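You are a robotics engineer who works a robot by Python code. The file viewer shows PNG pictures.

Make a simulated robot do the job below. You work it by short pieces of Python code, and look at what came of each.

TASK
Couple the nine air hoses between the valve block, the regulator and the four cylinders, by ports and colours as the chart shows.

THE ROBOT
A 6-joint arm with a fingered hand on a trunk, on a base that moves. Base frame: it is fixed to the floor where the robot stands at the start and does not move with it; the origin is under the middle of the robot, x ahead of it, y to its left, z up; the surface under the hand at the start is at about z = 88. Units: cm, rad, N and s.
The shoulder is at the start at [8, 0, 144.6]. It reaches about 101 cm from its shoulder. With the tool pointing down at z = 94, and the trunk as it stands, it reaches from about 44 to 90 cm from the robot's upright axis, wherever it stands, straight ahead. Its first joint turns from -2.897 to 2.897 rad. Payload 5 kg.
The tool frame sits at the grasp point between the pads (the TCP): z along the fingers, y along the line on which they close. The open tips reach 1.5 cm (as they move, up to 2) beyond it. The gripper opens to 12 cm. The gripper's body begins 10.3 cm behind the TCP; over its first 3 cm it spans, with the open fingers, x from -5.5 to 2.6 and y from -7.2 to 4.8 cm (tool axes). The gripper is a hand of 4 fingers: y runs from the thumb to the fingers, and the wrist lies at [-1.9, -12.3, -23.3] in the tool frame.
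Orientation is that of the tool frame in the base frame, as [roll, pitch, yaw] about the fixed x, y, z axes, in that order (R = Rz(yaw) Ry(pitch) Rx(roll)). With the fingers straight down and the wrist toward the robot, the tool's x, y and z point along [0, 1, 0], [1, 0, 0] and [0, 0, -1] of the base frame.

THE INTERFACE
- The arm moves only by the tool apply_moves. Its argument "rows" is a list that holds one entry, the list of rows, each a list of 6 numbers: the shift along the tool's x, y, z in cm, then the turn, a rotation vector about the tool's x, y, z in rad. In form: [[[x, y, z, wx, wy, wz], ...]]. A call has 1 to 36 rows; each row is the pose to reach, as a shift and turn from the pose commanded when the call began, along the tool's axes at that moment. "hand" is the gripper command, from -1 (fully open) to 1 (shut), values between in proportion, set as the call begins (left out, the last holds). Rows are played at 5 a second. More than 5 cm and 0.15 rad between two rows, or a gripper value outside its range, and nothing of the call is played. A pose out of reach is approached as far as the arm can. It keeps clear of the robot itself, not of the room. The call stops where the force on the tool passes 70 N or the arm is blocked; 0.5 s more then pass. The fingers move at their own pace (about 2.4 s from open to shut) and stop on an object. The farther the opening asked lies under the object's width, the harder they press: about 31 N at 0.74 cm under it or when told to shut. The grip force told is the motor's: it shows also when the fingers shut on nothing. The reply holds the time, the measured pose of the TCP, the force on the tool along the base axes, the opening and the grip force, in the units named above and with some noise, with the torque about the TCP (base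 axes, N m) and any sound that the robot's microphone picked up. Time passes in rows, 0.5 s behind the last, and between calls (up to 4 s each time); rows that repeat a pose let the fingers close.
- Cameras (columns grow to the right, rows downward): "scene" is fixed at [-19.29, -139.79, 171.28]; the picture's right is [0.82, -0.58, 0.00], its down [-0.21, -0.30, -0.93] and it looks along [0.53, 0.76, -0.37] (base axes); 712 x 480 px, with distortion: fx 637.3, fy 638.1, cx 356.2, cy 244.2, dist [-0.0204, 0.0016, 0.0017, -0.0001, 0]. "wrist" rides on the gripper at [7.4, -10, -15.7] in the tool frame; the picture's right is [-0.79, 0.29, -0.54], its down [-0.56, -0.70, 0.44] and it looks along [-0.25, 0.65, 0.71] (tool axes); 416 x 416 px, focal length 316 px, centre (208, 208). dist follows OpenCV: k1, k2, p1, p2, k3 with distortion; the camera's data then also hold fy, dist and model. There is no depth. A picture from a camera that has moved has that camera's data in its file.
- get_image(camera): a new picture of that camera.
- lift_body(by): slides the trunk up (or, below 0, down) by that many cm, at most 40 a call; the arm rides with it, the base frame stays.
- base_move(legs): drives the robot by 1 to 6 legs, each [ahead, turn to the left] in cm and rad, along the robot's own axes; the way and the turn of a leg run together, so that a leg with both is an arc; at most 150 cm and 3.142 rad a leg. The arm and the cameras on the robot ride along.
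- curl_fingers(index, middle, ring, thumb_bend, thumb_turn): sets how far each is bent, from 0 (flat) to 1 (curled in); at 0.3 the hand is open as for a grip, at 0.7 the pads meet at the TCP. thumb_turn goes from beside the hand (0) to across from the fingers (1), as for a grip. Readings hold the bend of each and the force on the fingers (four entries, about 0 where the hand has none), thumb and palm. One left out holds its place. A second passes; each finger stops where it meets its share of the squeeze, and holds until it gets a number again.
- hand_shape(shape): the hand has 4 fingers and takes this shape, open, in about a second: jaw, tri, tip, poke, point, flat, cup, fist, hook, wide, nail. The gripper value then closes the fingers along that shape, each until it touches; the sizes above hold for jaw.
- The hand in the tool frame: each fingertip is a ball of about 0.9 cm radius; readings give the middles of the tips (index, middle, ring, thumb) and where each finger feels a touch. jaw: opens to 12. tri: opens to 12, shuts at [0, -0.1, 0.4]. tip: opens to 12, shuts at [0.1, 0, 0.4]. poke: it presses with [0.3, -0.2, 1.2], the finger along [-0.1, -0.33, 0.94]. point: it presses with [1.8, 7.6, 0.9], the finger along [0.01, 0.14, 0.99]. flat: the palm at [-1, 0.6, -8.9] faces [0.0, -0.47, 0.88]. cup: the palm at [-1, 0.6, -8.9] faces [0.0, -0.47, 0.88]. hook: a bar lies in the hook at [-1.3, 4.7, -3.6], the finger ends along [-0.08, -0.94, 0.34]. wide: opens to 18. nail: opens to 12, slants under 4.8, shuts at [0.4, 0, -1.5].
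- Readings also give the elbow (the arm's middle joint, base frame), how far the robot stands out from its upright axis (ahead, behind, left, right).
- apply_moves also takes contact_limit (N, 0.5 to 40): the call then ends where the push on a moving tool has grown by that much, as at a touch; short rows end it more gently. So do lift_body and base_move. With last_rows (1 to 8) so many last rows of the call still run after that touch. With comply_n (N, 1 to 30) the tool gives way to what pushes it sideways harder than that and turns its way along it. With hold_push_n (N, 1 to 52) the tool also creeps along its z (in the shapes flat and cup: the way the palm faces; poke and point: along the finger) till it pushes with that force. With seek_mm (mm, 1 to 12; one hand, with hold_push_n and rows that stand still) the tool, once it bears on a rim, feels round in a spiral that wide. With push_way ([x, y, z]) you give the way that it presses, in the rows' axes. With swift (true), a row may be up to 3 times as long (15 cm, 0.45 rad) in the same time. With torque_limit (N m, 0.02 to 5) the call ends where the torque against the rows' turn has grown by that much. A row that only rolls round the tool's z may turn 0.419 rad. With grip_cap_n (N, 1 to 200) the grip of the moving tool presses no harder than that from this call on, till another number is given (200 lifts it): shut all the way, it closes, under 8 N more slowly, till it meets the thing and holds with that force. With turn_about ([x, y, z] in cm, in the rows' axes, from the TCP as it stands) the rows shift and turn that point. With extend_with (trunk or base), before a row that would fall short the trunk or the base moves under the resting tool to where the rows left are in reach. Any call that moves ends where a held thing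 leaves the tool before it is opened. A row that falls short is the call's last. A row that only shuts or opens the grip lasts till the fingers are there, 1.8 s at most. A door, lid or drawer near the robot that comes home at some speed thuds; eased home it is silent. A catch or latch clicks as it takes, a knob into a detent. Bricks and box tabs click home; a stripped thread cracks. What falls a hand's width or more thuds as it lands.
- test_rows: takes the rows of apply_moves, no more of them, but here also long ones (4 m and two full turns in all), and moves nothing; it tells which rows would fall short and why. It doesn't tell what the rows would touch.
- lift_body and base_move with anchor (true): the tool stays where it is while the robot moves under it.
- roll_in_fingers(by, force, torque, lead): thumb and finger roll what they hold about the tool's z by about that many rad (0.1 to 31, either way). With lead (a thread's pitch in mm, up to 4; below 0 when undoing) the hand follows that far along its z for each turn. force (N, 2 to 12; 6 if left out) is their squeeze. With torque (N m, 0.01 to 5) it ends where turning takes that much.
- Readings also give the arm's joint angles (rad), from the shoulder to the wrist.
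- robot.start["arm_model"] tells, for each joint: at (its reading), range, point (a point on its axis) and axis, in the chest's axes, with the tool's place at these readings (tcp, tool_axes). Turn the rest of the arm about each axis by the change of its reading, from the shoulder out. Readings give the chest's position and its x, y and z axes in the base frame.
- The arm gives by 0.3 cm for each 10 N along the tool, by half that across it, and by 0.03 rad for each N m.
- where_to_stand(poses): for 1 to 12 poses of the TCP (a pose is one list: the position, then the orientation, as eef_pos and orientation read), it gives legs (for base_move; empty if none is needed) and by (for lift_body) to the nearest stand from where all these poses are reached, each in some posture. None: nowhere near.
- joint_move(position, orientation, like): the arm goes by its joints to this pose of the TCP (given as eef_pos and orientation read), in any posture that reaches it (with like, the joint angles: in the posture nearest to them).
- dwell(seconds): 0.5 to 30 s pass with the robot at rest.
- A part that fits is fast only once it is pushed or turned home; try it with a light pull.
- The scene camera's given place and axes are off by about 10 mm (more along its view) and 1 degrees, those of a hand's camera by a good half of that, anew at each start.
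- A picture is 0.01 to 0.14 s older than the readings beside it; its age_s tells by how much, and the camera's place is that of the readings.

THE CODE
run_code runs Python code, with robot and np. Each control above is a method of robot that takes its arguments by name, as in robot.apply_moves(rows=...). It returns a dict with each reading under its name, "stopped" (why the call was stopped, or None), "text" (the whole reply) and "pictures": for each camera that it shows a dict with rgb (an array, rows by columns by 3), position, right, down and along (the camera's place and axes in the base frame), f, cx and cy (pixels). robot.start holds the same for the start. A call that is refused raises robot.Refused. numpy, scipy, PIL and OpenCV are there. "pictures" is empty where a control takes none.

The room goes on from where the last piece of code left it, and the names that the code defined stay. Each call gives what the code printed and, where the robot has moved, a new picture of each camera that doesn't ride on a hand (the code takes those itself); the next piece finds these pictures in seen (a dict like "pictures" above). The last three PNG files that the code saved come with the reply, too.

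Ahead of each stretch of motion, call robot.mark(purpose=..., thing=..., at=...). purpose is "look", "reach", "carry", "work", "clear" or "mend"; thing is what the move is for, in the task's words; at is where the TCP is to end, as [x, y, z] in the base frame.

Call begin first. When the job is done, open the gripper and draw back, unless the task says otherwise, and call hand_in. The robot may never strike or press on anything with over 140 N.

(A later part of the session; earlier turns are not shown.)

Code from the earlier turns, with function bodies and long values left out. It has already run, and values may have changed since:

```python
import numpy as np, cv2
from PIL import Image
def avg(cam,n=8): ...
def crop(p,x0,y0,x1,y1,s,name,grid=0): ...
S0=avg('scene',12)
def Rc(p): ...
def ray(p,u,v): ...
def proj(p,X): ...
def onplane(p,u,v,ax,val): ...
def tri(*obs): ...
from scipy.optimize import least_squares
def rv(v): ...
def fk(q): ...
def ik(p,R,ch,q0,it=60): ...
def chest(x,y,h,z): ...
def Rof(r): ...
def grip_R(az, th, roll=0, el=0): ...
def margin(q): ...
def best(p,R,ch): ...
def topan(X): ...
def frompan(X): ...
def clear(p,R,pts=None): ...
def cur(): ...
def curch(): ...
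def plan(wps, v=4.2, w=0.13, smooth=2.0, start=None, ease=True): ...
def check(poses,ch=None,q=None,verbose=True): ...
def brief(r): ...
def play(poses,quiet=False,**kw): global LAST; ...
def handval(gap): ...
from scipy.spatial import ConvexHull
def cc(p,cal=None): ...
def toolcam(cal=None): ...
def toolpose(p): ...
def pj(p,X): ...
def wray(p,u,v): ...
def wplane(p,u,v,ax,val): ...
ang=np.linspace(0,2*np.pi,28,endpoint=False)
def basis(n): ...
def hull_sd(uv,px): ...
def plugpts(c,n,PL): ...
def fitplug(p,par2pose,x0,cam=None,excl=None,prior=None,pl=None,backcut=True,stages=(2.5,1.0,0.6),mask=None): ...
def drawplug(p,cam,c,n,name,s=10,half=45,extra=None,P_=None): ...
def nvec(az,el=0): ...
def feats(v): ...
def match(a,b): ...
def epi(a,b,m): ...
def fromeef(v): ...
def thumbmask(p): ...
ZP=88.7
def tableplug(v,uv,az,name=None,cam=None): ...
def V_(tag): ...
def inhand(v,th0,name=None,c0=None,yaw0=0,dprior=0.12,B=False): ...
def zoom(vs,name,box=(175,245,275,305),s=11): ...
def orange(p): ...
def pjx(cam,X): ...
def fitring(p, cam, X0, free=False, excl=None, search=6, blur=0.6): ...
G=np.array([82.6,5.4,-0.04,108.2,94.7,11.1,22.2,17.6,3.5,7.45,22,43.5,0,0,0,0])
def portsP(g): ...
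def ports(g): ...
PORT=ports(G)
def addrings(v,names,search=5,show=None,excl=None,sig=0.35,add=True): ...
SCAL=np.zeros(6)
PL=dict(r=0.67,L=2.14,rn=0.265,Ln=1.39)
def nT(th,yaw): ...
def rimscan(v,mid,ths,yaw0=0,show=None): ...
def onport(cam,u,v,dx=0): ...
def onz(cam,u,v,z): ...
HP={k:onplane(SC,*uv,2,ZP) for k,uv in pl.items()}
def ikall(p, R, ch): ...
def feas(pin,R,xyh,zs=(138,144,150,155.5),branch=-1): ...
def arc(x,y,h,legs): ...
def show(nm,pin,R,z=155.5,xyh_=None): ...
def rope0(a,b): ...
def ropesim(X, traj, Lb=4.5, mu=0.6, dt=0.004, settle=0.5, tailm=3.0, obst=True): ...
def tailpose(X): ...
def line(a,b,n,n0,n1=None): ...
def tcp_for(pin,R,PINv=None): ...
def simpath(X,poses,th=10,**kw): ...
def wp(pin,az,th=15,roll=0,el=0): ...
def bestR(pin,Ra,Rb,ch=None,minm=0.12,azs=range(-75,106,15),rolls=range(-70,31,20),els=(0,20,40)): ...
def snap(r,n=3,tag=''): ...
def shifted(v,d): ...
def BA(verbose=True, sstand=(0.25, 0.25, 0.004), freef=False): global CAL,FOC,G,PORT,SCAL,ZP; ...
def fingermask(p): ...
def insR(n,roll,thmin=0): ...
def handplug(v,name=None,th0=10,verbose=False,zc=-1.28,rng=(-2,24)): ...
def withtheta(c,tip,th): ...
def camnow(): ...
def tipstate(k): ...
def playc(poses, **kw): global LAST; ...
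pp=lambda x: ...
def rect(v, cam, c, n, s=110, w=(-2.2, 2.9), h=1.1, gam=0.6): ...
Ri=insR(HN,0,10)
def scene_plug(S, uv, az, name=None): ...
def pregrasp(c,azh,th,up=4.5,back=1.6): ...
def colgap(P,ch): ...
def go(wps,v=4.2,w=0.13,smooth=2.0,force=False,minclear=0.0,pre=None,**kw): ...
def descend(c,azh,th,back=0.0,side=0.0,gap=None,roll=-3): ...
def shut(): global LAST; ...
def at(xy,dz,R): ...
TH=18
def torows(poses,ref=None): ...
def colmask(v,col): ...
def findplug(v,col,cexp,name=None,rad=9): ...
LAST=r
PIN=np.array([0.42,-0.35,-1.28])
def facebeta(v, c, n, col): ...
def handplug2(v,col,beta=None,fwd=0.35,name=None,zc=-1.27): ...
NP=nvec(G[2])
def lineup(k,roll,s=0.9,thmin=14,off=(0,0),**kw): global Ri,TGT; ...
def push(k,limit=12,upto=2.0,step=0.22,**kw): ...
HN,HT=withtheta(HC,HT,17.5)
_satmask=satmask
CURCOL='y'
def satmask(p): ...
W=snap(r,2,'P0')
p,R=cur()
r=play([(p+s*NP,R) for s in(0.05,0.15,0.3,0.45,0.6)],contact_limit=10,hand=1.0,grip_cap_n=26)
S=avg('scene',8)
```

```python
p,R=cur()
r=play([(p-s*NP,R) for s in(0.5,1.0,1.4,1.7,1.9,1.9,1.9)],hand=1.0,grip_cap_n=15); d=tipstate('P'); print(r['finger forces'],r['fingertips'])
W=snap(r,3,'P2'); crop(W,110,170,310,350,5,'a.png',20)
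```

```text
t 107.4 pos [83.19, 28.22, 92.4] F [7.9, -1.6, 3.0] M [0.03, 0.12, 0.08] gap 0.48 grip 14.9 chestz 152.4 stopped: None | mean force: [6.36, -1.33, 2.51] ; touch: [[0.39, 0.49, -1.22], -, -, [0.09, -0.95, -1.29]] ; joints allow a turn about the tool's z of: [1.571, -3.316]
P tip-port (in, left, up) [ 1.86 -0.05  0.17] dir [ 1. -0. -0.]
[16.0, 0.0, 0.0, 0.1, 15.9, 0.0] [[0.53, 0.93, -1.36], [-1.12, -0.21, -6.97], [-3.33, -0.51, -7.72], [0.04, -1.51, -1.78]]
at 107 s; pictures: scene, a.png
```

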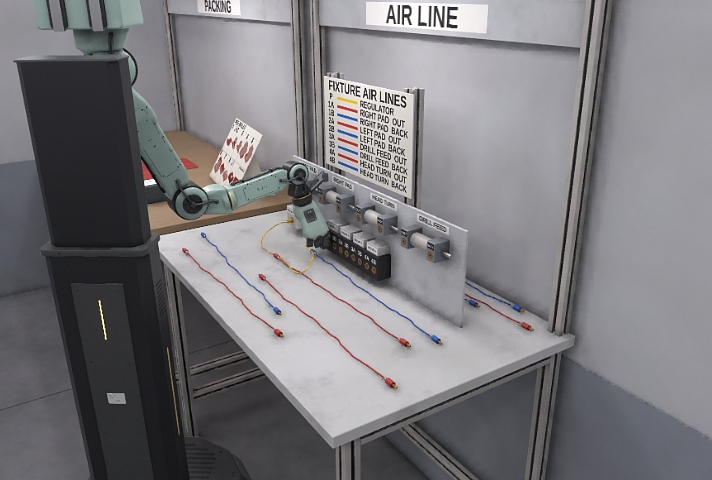

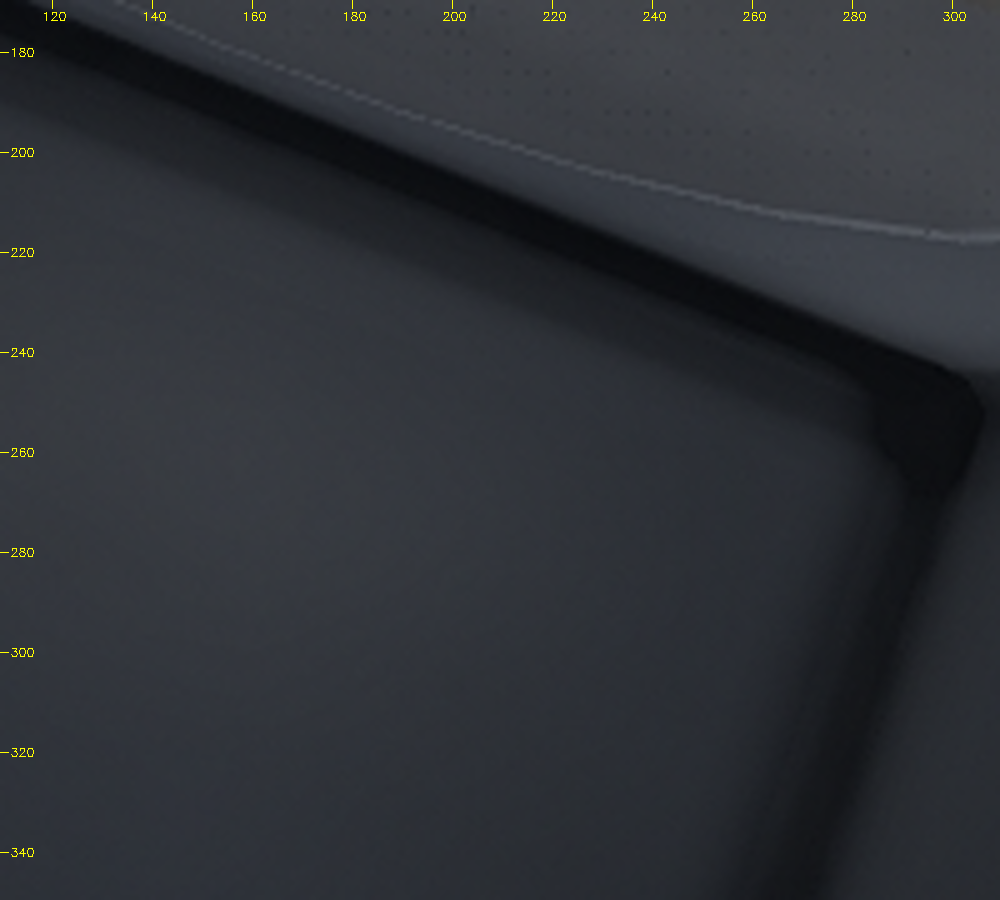

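```python
robot.mark(purpose="clear",thing="yellow hose",at=[79,28,94])
p,R=cur()
ps=[(p+0.3*NP,R),(p+0.3*NP,R),(p+0.1*NP,R)]+plan([(p-1.0*NP-1.0*R[:,2],R),(p-4*NP-2.2*R[:,2],R)],start=(p+0.1*NP,R),v=2)
r=play(ps,hand=handval(2.7))
W=snap(r,6,'P3'); crop(W,0,0,416,416,2,'b.png',50); drawplug(W,cc(W),PORT['P']-1.07*NP,NP,'a.png',s=8,half=55)
v=V_('regdone'); drawplug(v,cc(v),PORT['REG']-1.07*NP,NP,'c.png',s=8,half=40)
```

```text
t 109.3 pos [77.98, 27.43, 93.93] F [0.0, 0.7, 0.2] M [-0.03, -0.02, -0.04] gap 2.84 grip 0.0 chestz 152.48 stopped: None | joints allow a turn about the tool's z of: [0.873, -4.189]
at 109 s; pictures: scene, b.png, a.png, c.png
```

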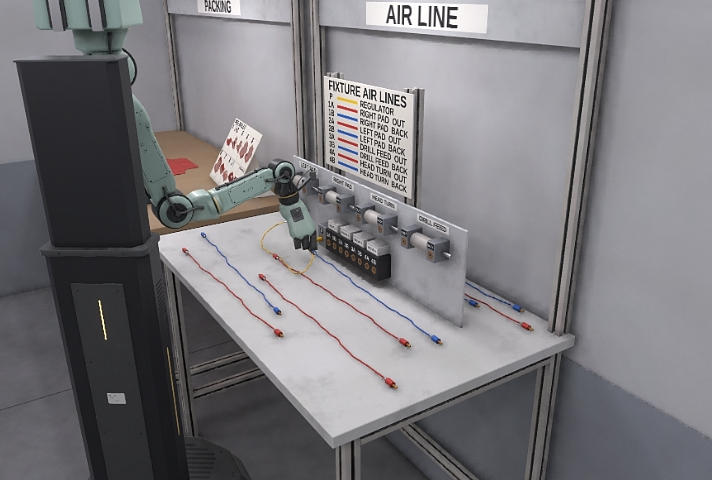

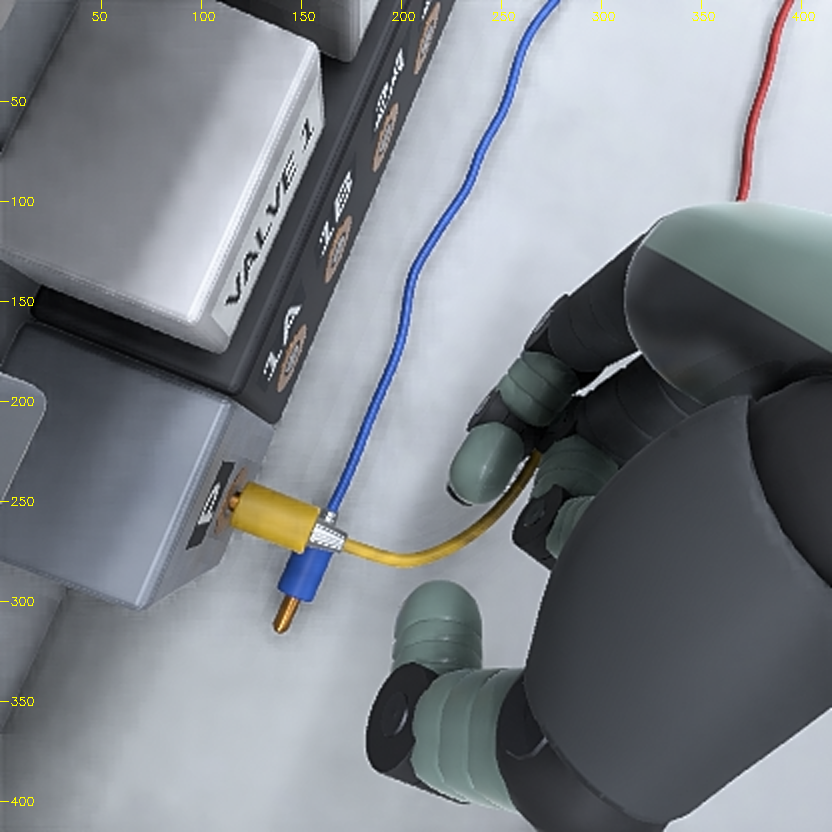

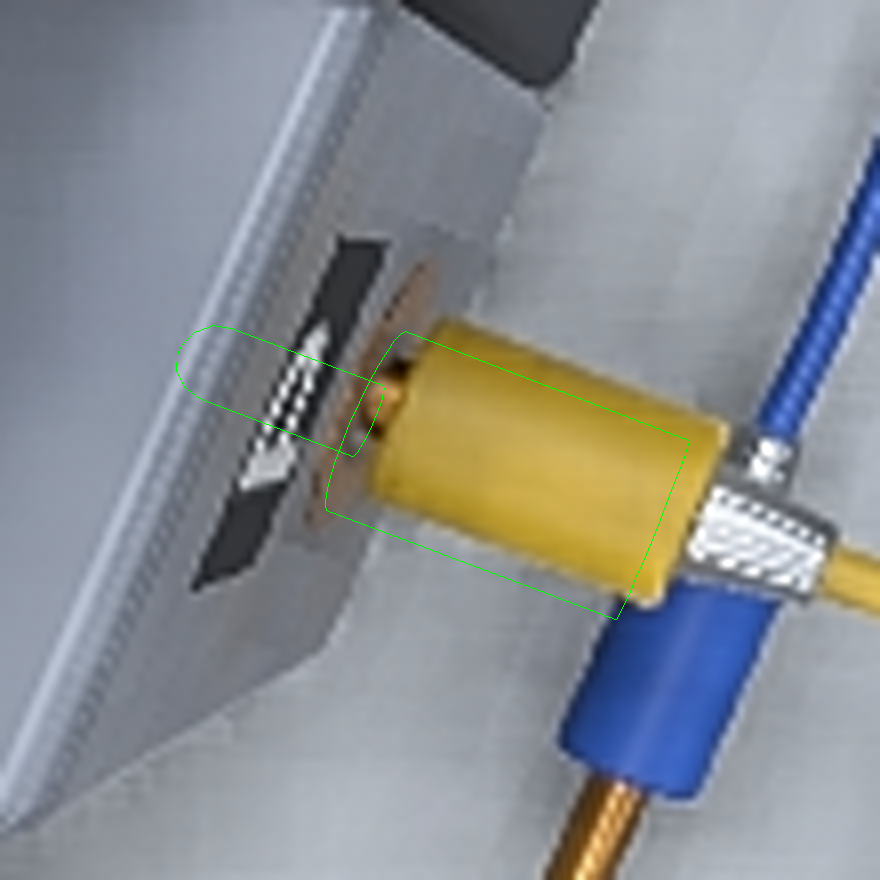

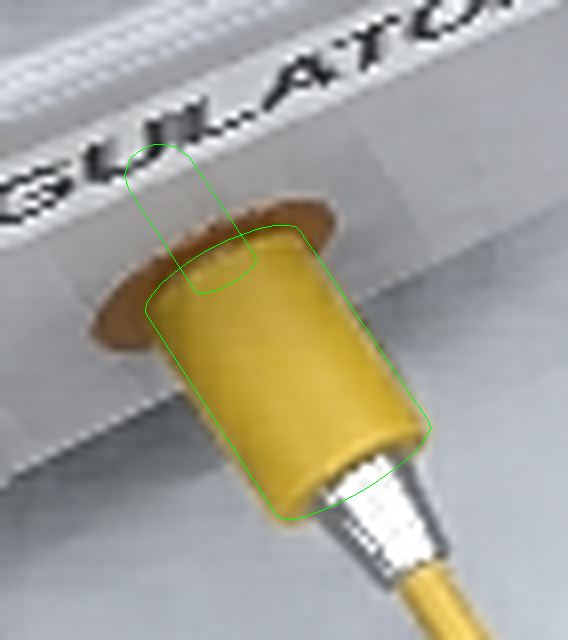

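```python
LEFT=nvec(G[2]+np.pi/2)
def shoulder(k,R,off=(0,0),gap0=0.25,limit=30):
    ax=PORT[k]+off[0]*LEFT+[0,0,off[1]]; pin=np.array([0.42,-0.3,-1.35]); at_=lambda s:(ax-s*NP-R@pin,R); s0=gap0+2.2+0.85
    st=camnow(); ps=plan([at_(s0)],v=1.5,start=st); check(ps); playc(ps)
    tp,tR=camnow(); print('pinch',topan(tp+tR@pin)[0]-topan(ax)[0])
    r=playc([at_(s0)]*4,hand=1.0,grip_cap_n=14); print(r['fingertips'],r['finger forces'])
    r=playc([at_(s) for s in np.arange(s0-0.25,s0-2.3,-0.25)],contact_limit=limit); tp,tR=camnow(); print('pinch',topan(tp+tR@pin)[0]-topan(ax)[0],r['fingertips'],r['finger forces']); return r
robot.mark(purpose="work",thing="yellow hose",at=list(PORT['P']-2.6*NP-Ri@PIN))
r=shoulder('P',Ri,off=(-0.15,0.12))
W=snap(r,3,'P4'); crop(W,110,170,310,350,5,'a.png',20)
```

```text
check n=4 ikerr=0.000 jointmargin=(np.float64(0.39), 5, 0) maxstep=0.05 clear=(1.2, 'cam', 'RPo', 3) q=[ 1.    0.25  0.    1.53 -0.09 -1.56  1.74]
t 110.5 pos [80.74, 28.34, 92.28] F [0.1, 0.5, -0.7] M [0.01, 0.0, 0.02] gap 2.84 grip 0.0 chestz 152.48 stopped: None | joints allow a turn about the tool's z of: [1.571, -4.014]
pinch [-3.54  0.19  0.01]
t 111.7 pos [80.97, 28.1, 92.35] F [-0.8, 0.8, 0.6] M [-0.02, -0.01, -0.03] gap 0.23 grip 0.0 chestz 152.48 stopped: None | mean force: [0.0, 0.19, -0.02] ; touch: [[0.81, 0.05, -0.84], -, -, [0.87, -0.85, -0.77]] ; joints allow a turn about the tool's z of: [1.745, -3.665]
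[[0.58, 0.85, -1.41], [-1.12, -0.37, -5.59], [-3.3, -0.81, -6.54], [0.29, -1.58, -1.56]] [1.2, 0.1, 0.0, 0.0, 1.2, 0.0]
t 113.6 pos [80.63, 28.17, 91.7] F [-4.5, -1.0, 1.5] M [0.0, 0.08, -0.13] gap 0.01 grip 14.7 chestz 152.53 stopped: stopped in row 7: the force on the tool changed by as much as was asked; the commanded pose now lies on the row's line, as far along as the tool got | touch: [[1.5, -0.22, -0.76], -, -, [0.63, -0.68, -1.36]] ; joints allow a turn about the tool's z of: [1.745, -3.316] ; heard: snap ; stopped in row 7: the force on the tool changed by as much as was asked; the commanded pose now lies on the row's line, as far along as the tool got
pinch [-3.49 -0.23 -0.64] [[1.22, 0.48, -1.41], [-1.08, -0.32, -6.84], [-3.22, -0.68, -7.81], [0.29, -1.34, -1.72]] [18.9, 0.1, 0.0, 0.1, 12.9, 0.0]
at 114 s; pictures: scene, a.png
```

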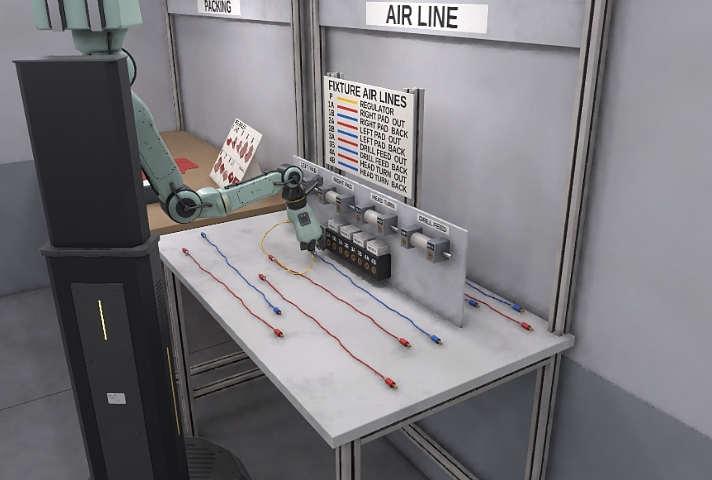

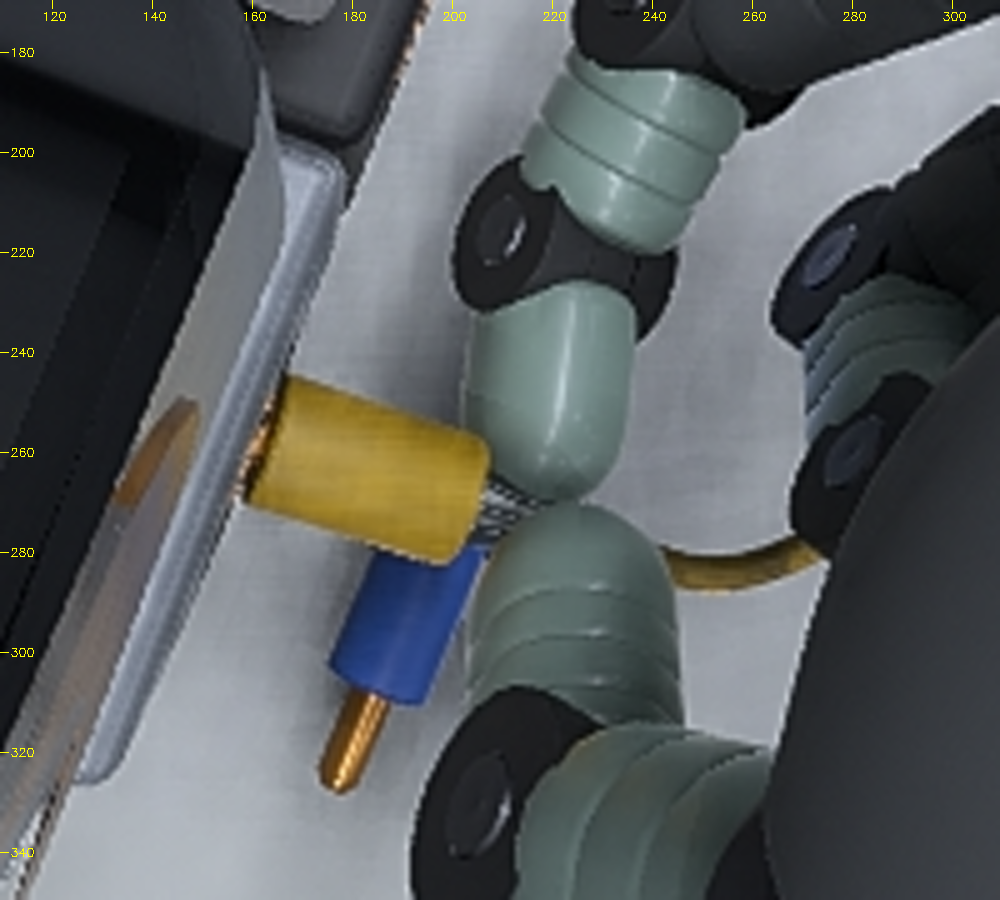

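```python
def leave(R=None):
    p,R=cur(); return [(p,R),(p,R),(p-0.2*NP,R),(p-0.7*NP-0.7*R[:,2],R),(p-1.8*NP-2.0*R[:,2],R)]
robot.mark(purpose="clear",thing="yellow hose",at=[77,28,96])
pre=leave(); r=play(pre+[(pre[-1][0]-1.5*NP-1.5*pre[-1][1][:,2],pre[-1][1])],hand=handval(2.7))
W=snap(r,4,'P5'); drawplug(W,cc(W),PORT['P']-1.07*NP,NP,'c.png',s=7,half=45)
c=HP['r2a'].copy(); CURCOL='r'
robot.mark(purpose="reach",thing="red hose",at=[c[0],c[1],87.5])
r=go([wp([67,22,101],35,16,10),pregrasp(c,88,TH,4.5,1.5)])
W=snap(r,3,'r2a_pre'); c,az=findplug(W,'r',c,'a.png'); crop(W,0,0,416,416,2,'b.png',50)
```

```text
t 117.3 pos [76.5, 26.59, 94.54] F [-0.5, 0.4, 0.0] M [-0.02, 0.01, 0.01] gap 2.82 grip 0.3 chestz 152.43 stopped: None | joints allow a turn about the tool's z of: [0.698, -4.189]
check n=15 ikerr=0.000 jointmargin=(np.float64(0.33), 5, 0) maxstep=0.22 clear=(4.8, 'thumb1', 'table', 14) q=[ 1.71 -0.23  0.    1.93  0.68 -1.37 -0.68]
t 120.8 pos [58.59, 19.06, 91.66] F [0.4, -0.1, -0.4] M [-0.02, 0.02, 0.0] gap 2.82 grip 0.1 chestz 152.43 stopped: None | joints allow a turn about the tool's z of: [1.92, -1.222]
plug [58.52 21.42 88.75] az 87.6 err 0.073
at 121 s; pictures: scene, c.png, a.png, b.png
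```

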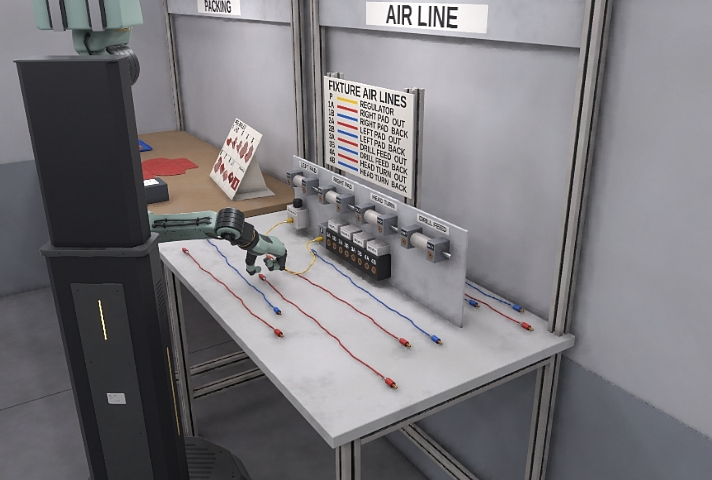

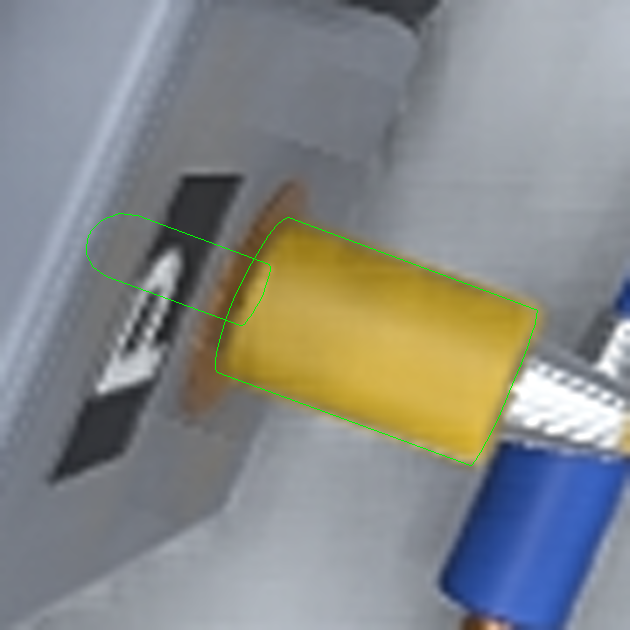

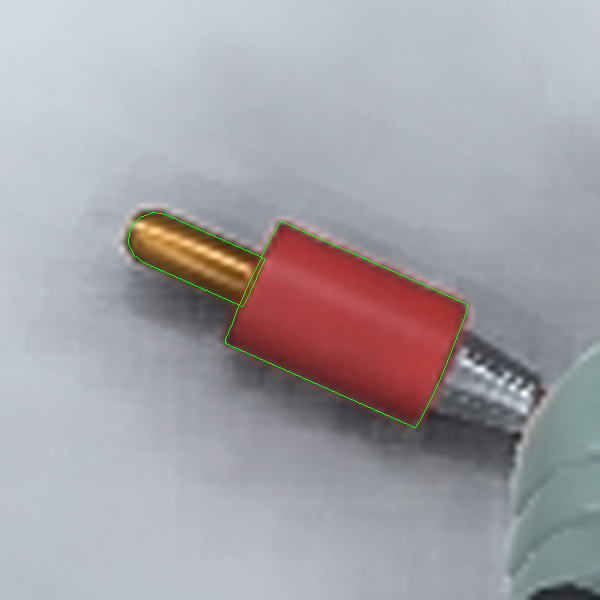

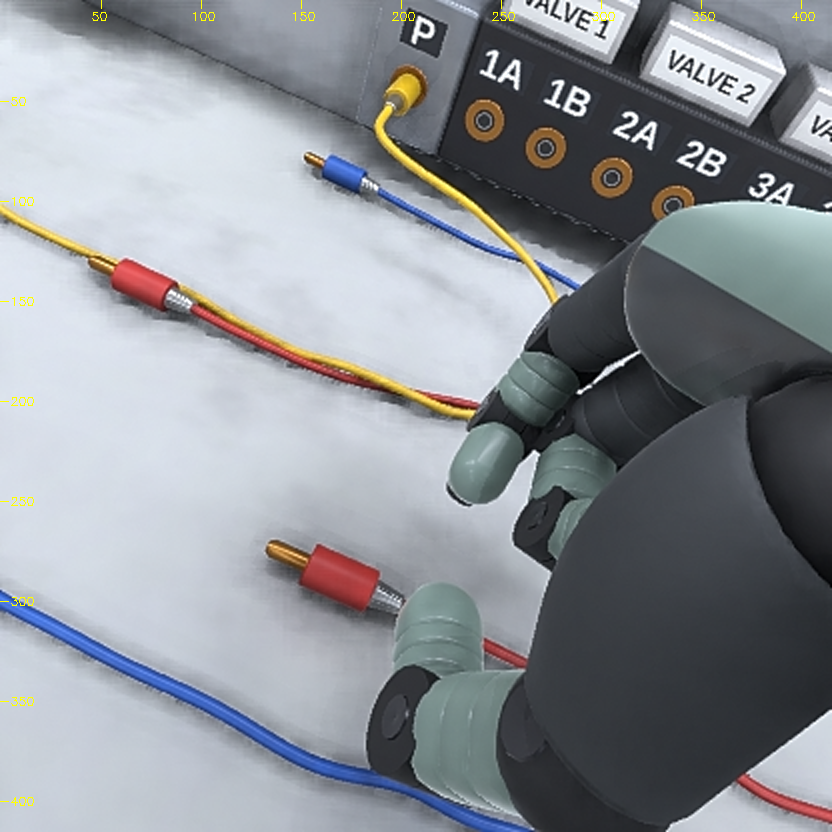

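```python
addrings(W,['1A','1B','2A'],search=4,sig=0.45); rr=BA(False); NP=nvec(G[2]); LEFT=nvec(G[2]+np.pi/2); SC=cc(S0,SCAL); print(G[:5])
BACK=0.48
r=descend(c,az,TH,back=BACK); r=shut()
robot.mark(purpose="carry",thing="red hose",at=list(PORT['1A']))
p,R=cur()
r=go([(p+[0.5,0.5,3.5],R),wp([66,27,99],45,16,12),wp(PORT['1A']-8.5*NP+[0,0,1.2],6,16,30)],pre=[(p+[0,0,0.6],R)],grip_cap_n=12,hand=1.0,minclear=-1); print(r['finger forces'])
W=snap(r,6,'1A9'); HC,HN,HT=handplug2(W,'r',name='a.png',fwd=BACK); addrings(W,['1A','1B'],search=4,show='b.png',add=False)
```

```text
1A [241.68  59.99] d [-0.62 -0.65] amp [1.25] e 0.242 1.0
1B [272.31  73.72] d [-0.42 -0.68] amp [1.25] e 0.234 1.0
2A [305.38  88.58] d [-0.35 -0.76] amp [1.24] e 0.227 1.0
[ 83.12   5.31  -0.05 107.15  93.49]
check n=10 ikerr=0.000 jointmargin=(np.float64(0.65), 3, 0) maxstep=0.04 clear=(-0.0, 'thumb1', 'table', 9) q=[ 1.66 -0.26  0.    1.82  0.69 -1.22 -0.73]
t 123.7 pos [58.54, 21.22, 87.65] F [0.3, 0.4, 0.8] M [0.05, 0.06, 0.01] gap 2.83 grip 0.1 chestz 152.42 stopped: stopped in row 8: the force on the tool changed by as much as was asked; the commanded pose now lies on the row's line, as far along as the tool got | joints allow a turn about the tool's z of: [2.094, -1.571] ; stopped in row 8: the force on the tool changed by as much as was asked; the commanded pose now lies on the row's line, as far along as the tool got
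tips [60.77 20.79 89.09] [56.14 20.93 89.15] want [58.5  20.94 88.98]
t 126.3 pos [58.67, 21.14, 87.56] F [-0.5, 1.5, 2.9] M [0.0, 0.02, 0.0] gap 0.67 grip 4.7 chestz 152.45 stopped: None | mean force: [-0.84, 0.01, 3.93] ; touch: [[0.43, 0.35, -1.34], -, -, [0.22, -1.11, -1.24]] ; joints allow a turn about the tool's z of: [2.094, -1.571]
[[0.49, 1.03, -1.55], [-1.15, -0.3, -6.68], [-3.28, -0.72, -7.59], [0.29, -1.67, -1.72]] [5.6, 0.1, 0.1, 0.1, 6.7, 0.0]
check n=15 ikerr=0.000 jointmargin=(np.float64(0.41), 5, 13) maxstep=0.24 clear=(1.3, 'thumb1', 'table', 0) q=[ 1.12  0.14  0.    1.71 -0.07 -1.6   1.42]
t 129.7 pos [75.43, 23.98, 93.02] F [-0.3, -0.6, -1.1] M [0.01, 0.0, -0.01] gap 0.49 grip 11.5 chestz 152.45 stopped: None | touch: [[0.4, 0.32, -1.26], -, -, [0.29, -0.93, -1.31]] ; joints allow a turn about the tool's z of: [0.873, -4.014]
[11.1, 0.0, 0.0, 0.0, 10.9, 0.0]
in hand: face angle 19.7 [0.48 0.  ] -0.03 centre [ 0.83 -0.49 -1.22] theta 6.6 yaw -11.7 tip [ 3.22 -0.99 -0.94] err 0.21
1A [ 92.53 189.79] d [0.83 1.99] amp [0.79] e 0.132 1.0
1B [130.64 139.12] d [0.76 2.26] amp [0.79] e 0.134 1.0
at 130 s; pictures: scene, a.png, b.png
```

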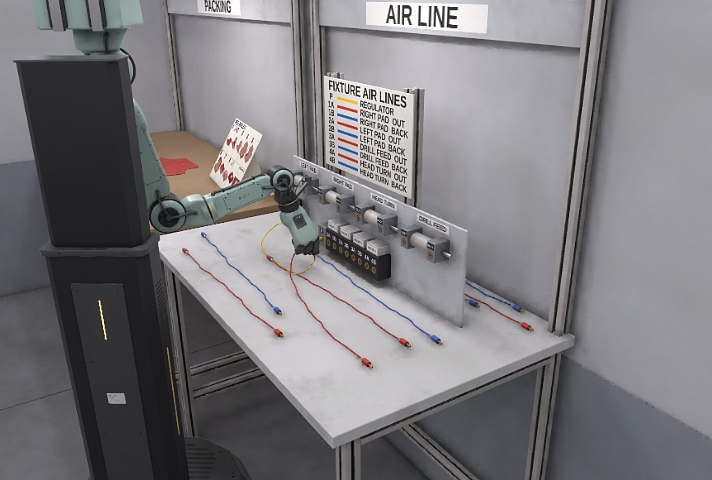

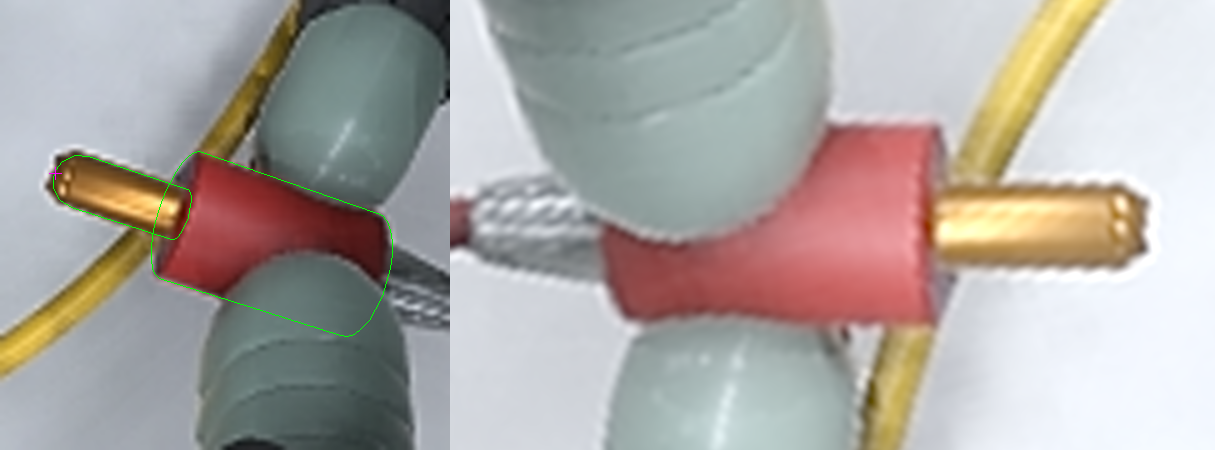

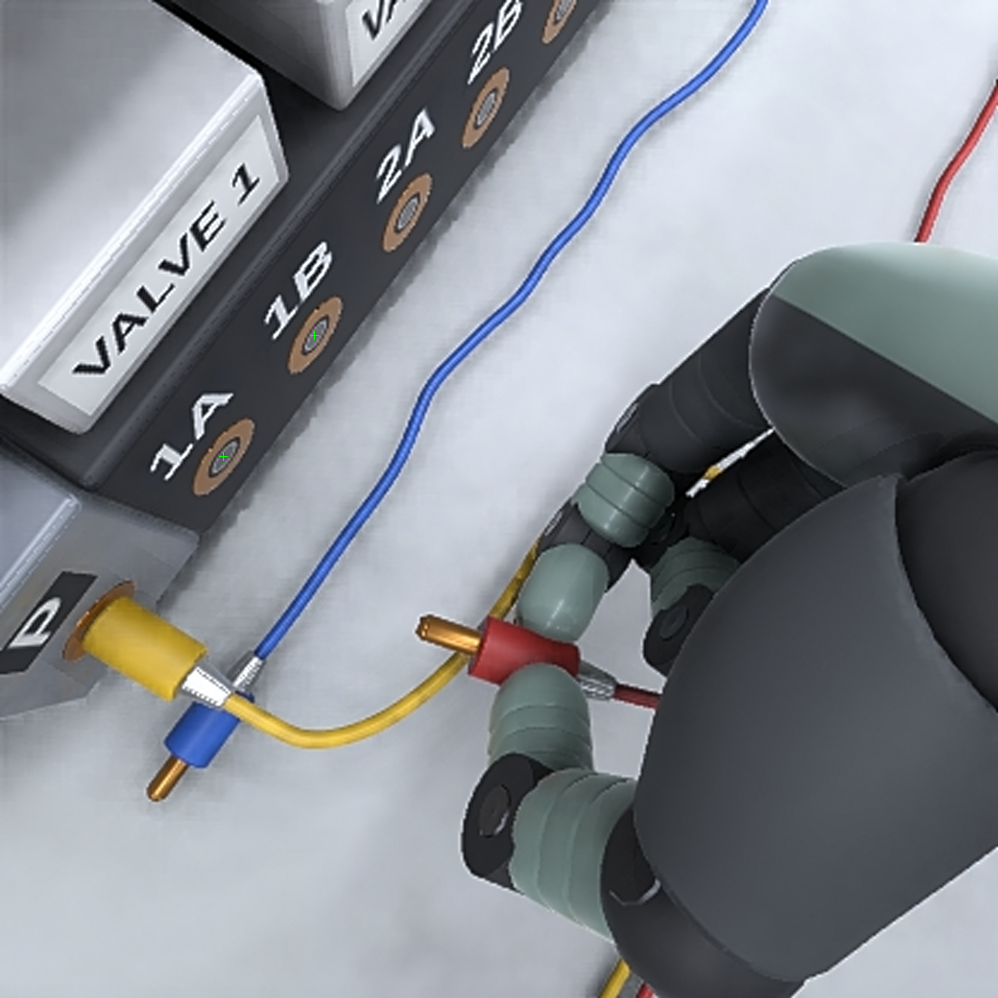

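```python
def othercol(v,col):
    m=(_satmask(v)>0.25)&(satmask(v)<0.1); return cv2.dilate(m.astype(np.uint8),np.ones((3,3),np.uint8))>0
def handplug3(v,col,beta=7,fwd=0.45,name='a.png',zc=-1.27):
    global CURCOL; CURCOL=col
    cam=toolcam(); t=v['tips']; pin=np.array([0.45,(t[0][1]+t[3][1])/2-0.08,zc]); d=pin-cam['position']; d/=np.linalg.norm(d); ex0=thumbmask(v)|(othercol(v,col)&(cv2.erode(satmask(v),np.ones((3,3)))<0.1))
    pp=lambda x:(np.array(x[:3]),nT(x[3],x[4]))
    def pr(x):
        c,n=pp(x); vf=c+n*PL['L']/2-cam['position']; vf/=np.linalg.norm(vf); q=c+n*(pin[0]-c[0])/n[0]
        return np.array([(q-pin)@d/0.03,(np.degrees(np.arcsin(-n@vf))-beta)/0.15])
    x,e=fitplug(v,pp,np.r_[pin+fwd*nT(0.25,0),0.25,0],cam=cam,excl=ex0,prior=pr,stages=(2.5,1.0)); c,n=pp(x)
    a,b=basis(n); circ=np.outer(np.cos(ang),a)+np.outer(np.sin(ang),b); uv=pj(cam,np.vstack([c+n*(PL['L']/2+s)+circ*0.8 for s in(-0.12,0.12)])); ex=np.zeros((416,416),np.uint8); cv2.fillConvexPoly(ex,uv[ConvexHull(uv).vertices].round().astype(np.int32),1)
    x,e=fitplug(v,pp,x,cam=cam,excl=ex0|(ex>0),prior=pr,stages=(0.8,0.6)); c,n=pp(x); tip=c+n*(PL['L']/2+PL['Ln'])
    print('in hand: beta',beta,'centre',c,'theta',round(np.degrees(x[3]),1),'yaw',round(np.degrees(x[4]),1),'tip',tip,'err',round(e,3))
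    if name:
        s=200; B=rect(v,cam,c,n,s=s,w=(-1.6,2.9),h=1.0); B2=B.copy(); dd=c-cam['position']; D=np.linalg.norm(dd); dd/=D; e1=n-(n@dd)*dd; e1/=np.linalg.norm(e1); e2=np.cross(dd,e1)
        def tor(X): X=np.atleast_2d(X)-cam['position']; X=X*(D/(X@dd))[:,None]; return np.c_[(X@e1+1.6)*s,(X@e2+1.0)*s].round().astype(np.int32)
        cv2.polylines(B2,[tor(c+n*PL['L']/2+circ*0.68)],True,(0,160,0),1)
        for X in plugpts(c,n,PL): u=tor(X); cv2.polylines(B2,[u[ConvexHull(u).vertices]],True,(0,160,0),1)
        Image.fromarray(np.vstack([B,B2])).save(name)
    return c,n,tip
HC,HN,HT=handplug3(W,'r',7.5)
```

```text
in hand: beta 7.5 centre [ 0.78 -0.46 -1.15] theta 17.2 yaw -5.4 tip [ 3.12 -0.69 -0.43] err 0.184
at 130 s; pictures: a.png
```

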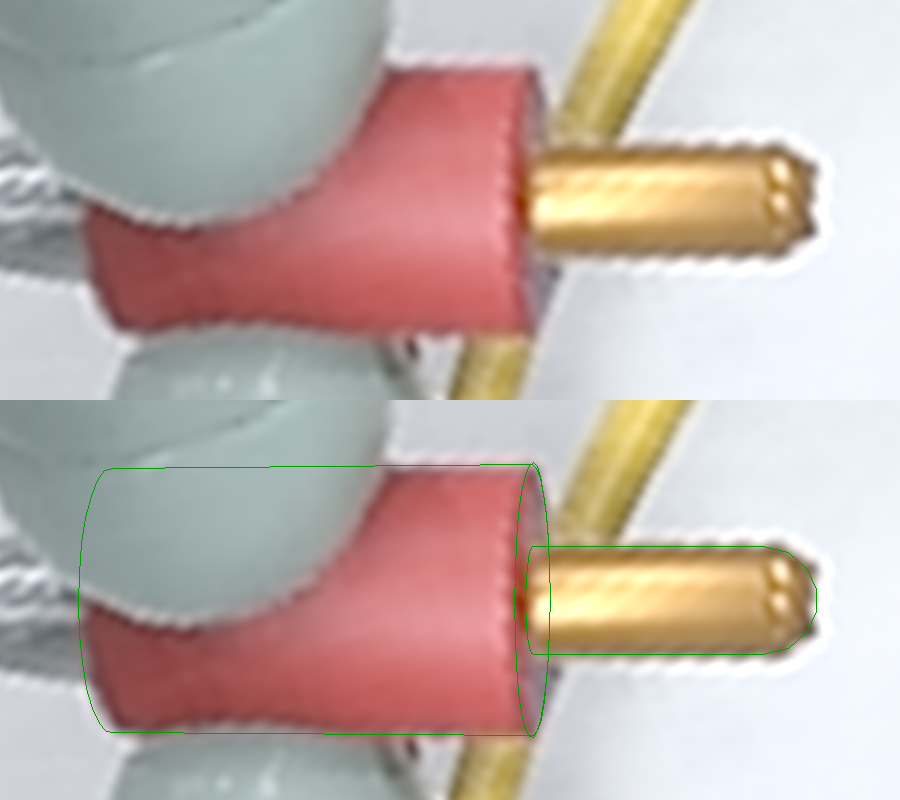

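```python
def localoff(v,ks,search=4,excl=None):
    cam=cc(v); o=[]
    for k in ks:
        f=fitring(v,cam,PORT[k],excl=fingermask(v) if excl is None else excl,search=search); d=f[0]-pj(cam,PORT[k])[0]; D=(PORT[k]-cam['position'])@cam['along']
        o.append((d[0]*cam['right']+d[1]*cam['down'])*D/cam['f']); print(k,'px',d,'amp',f[1],round(f[2],2))
    o=np.mean(o,0); print('local offset (in,left,up)',round(o@NP,2),round(o@LEFT,2),round(o[2],2)); return (o@LEFT,o[2])
def heard(r): return 'snap' in r['text']
def home(k,cap=30,limit=27,dist=1.8):
    p,R=cur(); r=play([(p,R),(p+0.05*NP,R)]+[(p+s*NP,R) for s in np.arange(0.3,dist+0.01,0.3)],contact_limit=limit,hand=1.0,grip_cap_n=cap); d=tipstate(k); print(r['finger forces'],r['fingertips'][0],r['fingertips'][3]); return r,d
HC,HN,HT=handplug3(W,'r',9,name=None); off=localoff(W,['1A','1B'])
d=lineup('1A',33,off=off)
robot.mark(purpose="work",thing="red hose",at=list(PORT['1A']+1.4*NP-Ri@HT))
r,d=push('1A',limit=11,upto=1.3,grip_cap_n=15)
```

```text
in hand: beta 9 centre [ 0.78 -0.46 -1.16] theta 15.8 yaw -6.2 tip [ 3.13 -0.73 -0.49] err 0.185
1A px [0.83 1.99] amp [0.79] 0.13
1B px [0.76 2.26] amp [0.79] 0.13
local offset (in,left,up) -0.1 0.07 -0.01
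check n=5 ikerr=0.000 jointmargin=(np.float64(0.39), 5, 1) maxstep=0.12 clear=(0.3, 'thumb1', 'valve', 4) q=[ 1.08  0.35  0.    1.4  -0.09 -1.58  1.7 ]
t 130.9 pos [80.35, 23.8, 92.37] F [0.1, 0.2, -0.3] M [0.0, -0.03, 0.05] gap 0.49 grip 12.0 chestz 152.46 stopped: None | touch: [[0.37, 0.37, -1.14], -, -, [0.31, -0.81, -1.26]] ; joints allow a turn about the tool's z of: [1.745, -3.316]
1A tip-port (in, left, up) [-0.78 -0.05  0.15] dir [ 1. -0.  0.]
t 133.1 pos [81.93, 23.78, 92.24] F [-8.4, 0.4, 1.9] M [-0.04, -0.13, -0.02] gap 0.4 grip 14.9 chestz 152.34 stopped: None | touch: [[0.38, 0.42, -1.08], -, -, [0.41, -0.94, -1.07]] ; joints allow a turn about the tool's z of: [1.396, -2.967]
1A tip-port (in, left, up) [ 0.77 -0.05  0.03] dir [ 1. -0.  0.]
[14.3, 0.1, 0.0, 0.0, 15.4, 0.0] [0.68, 0.94, -1.42] [0.1, -1.47, -1.57]
at 133 s; pictures: scene
```

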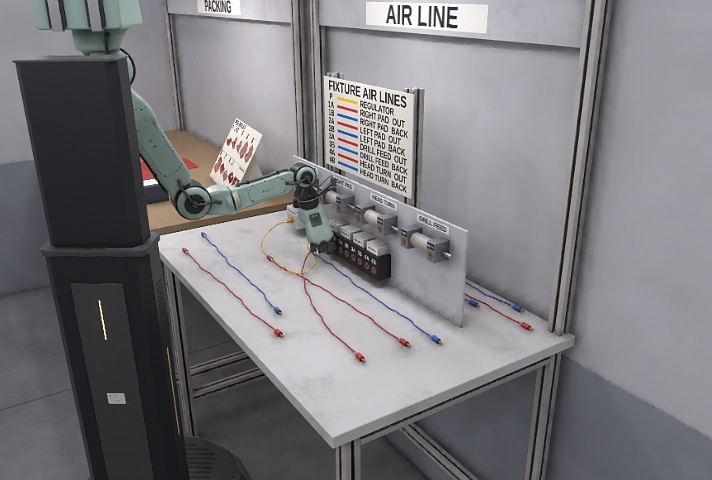

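```python
r,d=home('1A',limit=20,dist=1.8)
W=snap(r,2,'1A0'); crop(W,110,170,310,350,4,'a.png',20)
```

```text
t 135.2 pos [83.01, 23.78, 92.27] F [-21.2, 3.0, 5.6] M [-0.08, -0.18, -0.14] gap 0.44 grip 30.1 chestz 152.36 stopped: None | touch: [[0.22, 0.44, -1.19], -, -, [0.02, -0.9, -1.25]] ; joints allow a turn about the tool's z of: [1.222, -2.793] ; heard: snap
1A tip-port (in, left, up) [1.93 0.07 0.15] dir [ 1. -0. -0.]
[27.9, 0.0, 0.0, 0.0, 31.8, 0.0] [0.51, 0.94, -1.43] [-0.2, -1.52, -1.73]
at 135 s; pictures: scene, a.png
```

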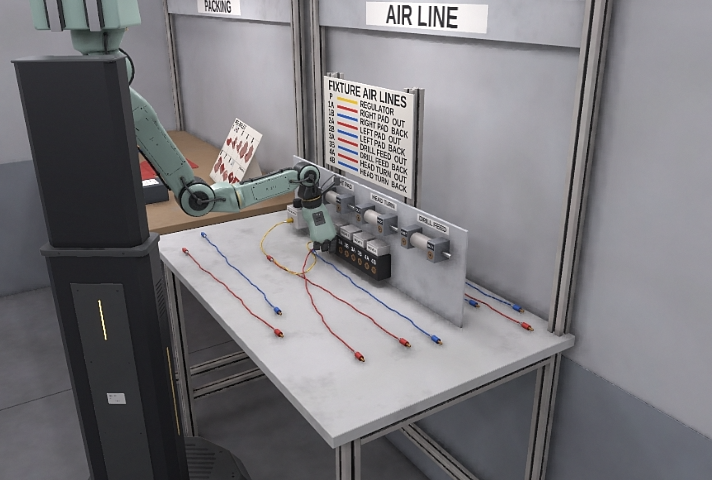

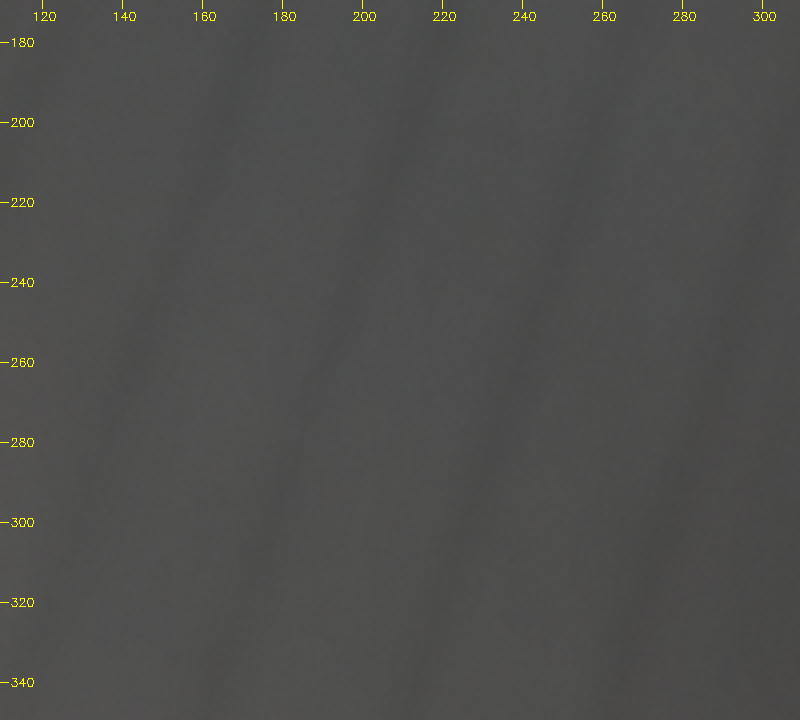

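```python
def tug(k):
    p,R=cur(); F=-np.array(LAST['wrist_force'])@NP; D=(max(F,0)+10)/16.7
    r=play([(p-s*D*NP,R) for s in(0.35,0.7,1,1)],hand=1.0,grip_cap_n=18); d=tipstate(k); print('pull',round(np.array(r['wrist_force'])@NP,1)); return r
def letgo(k,col,thing,name='c.png'):
    p,R=cur(); robot.mark(purpose="clear",thing=thing,at=list(p-4.5*NP+[0,0,3]))
    ps=[(p+0.3*NP,R),(p+0.4*NP,R),(p+0.2*NP,R),(p-0.4*NP-0.6*R[:,2],R),(p-1.6*NP-1.8*R[:,2],R),(p-3.2*NP-3.0*R[:,2],R),(p-3.8*NP-3.4*R[:,2],R)]
    r=play(ps,hand=handval(2.6)); W=snap(r,4,k+'done'); drawplug(W,cc(W),PORT[k]-1.07*NP,NP,name,s=6,half=45); return W
r=tug('1A'); W=letgo('1A','r','red hose')
S=avg('scene',6); crop(S,180,190,460,400,5,'a.png',20)
def sceneplug(S,col,uv0,rad=9):
    # centre and direction of a plug near a pixel of the scene picture
    global CURCOL; CURCOL=col
    c0=onplane(SC,*uv0,2,ZP); m=satmask(S); best=None; U,V=np.meshgrid(np.arange(int(uv0[0])-16,int(uv0[0])+17),np.arange(int(uv0[1])-14,int(uv0[1])+15)); px=np.c_[U.ravel(),V.ravel()].astype(float); y=m[V.ravel(),U.ravel()]
    im=S['rgb'][V.ravel(),U.ravel()]; br=np.clip(((im[:,1]-im[:,2])/(im[:,0]+5)-0.08)/0.2,0,1) if col!='y' else 0*y
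    def f(x):
        n=nvec(x[2]); c=np.array([x[0],x[1],ZP]); sl,ni=plugpts(c,n,PL); a,b=basis(n); circ=np.outer(np.cos(ang),a)+np.outer(np.sin(ang),b); ho=np.vstack([c-n*s+circ*0.2-[0,0,dz] for s,dz in((2.1,0),(4.5,0.3))])
        g=lambda X:1/(1+np.exp(np.clip(hull_sd(pjx(SC,X),px)/0.5,-30,30))); A,B,H=g(sl),g(ni),g(ho)
        return np.r_[np.maximum(np.maximum(A,0.7*B),0.7*H)-y,0.8*(0.7*B*(1-A)-br)]
    for a in range(0,360,45):
        o=least_squares(f,[c0[0],c0[1],np.radians(a)],max_nfev=15,x_scale=[1,1,0.3])
        if best is None or o.cost<best.cost: best=o
    x=best.x; a=(np.degrees(x[2])+180)%360-180; print('scene plug',x[:2],'az',round(a),'cost',round(best.cost,1)); return np.array([x[0],x[1],ZP]),a
c,az=sceneplug(S,'r',(359,357))
```

```text
t 136.2 pos [82.56, 23.75, 92.3] F [7.8, 1.4, 2.3] M [-0.03, 0.1, 0.07] gap 0.35 grip 18.7 chestz 152.38 stopped: None | touch: [[0.23, 0.32, -1.03], -, -, [0.28, -0.85, -1.18]] ; joints allow a turn about the tool's z of: [1.396, -2.967]
1A tip-port (in, left, up) [ 1.58  0.01 -0.  ] dir [ 1.   -0.    0.01]
pull 7.7
t 138.1 pos [77.23, 22.32, 94.94] F [-0.4, 0.4, -0.8] M [0.01, -0.03, -0.01] gap 2.81 grip 0.1 chestz 152.4 stopped: None | joints allow a turn about the tool's z of: [0.698, -4.189]
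scene plug [ 56.37 -32.54] az -98 cost 3.8
at 138 s; pictures: scene, c.png, a.png
```

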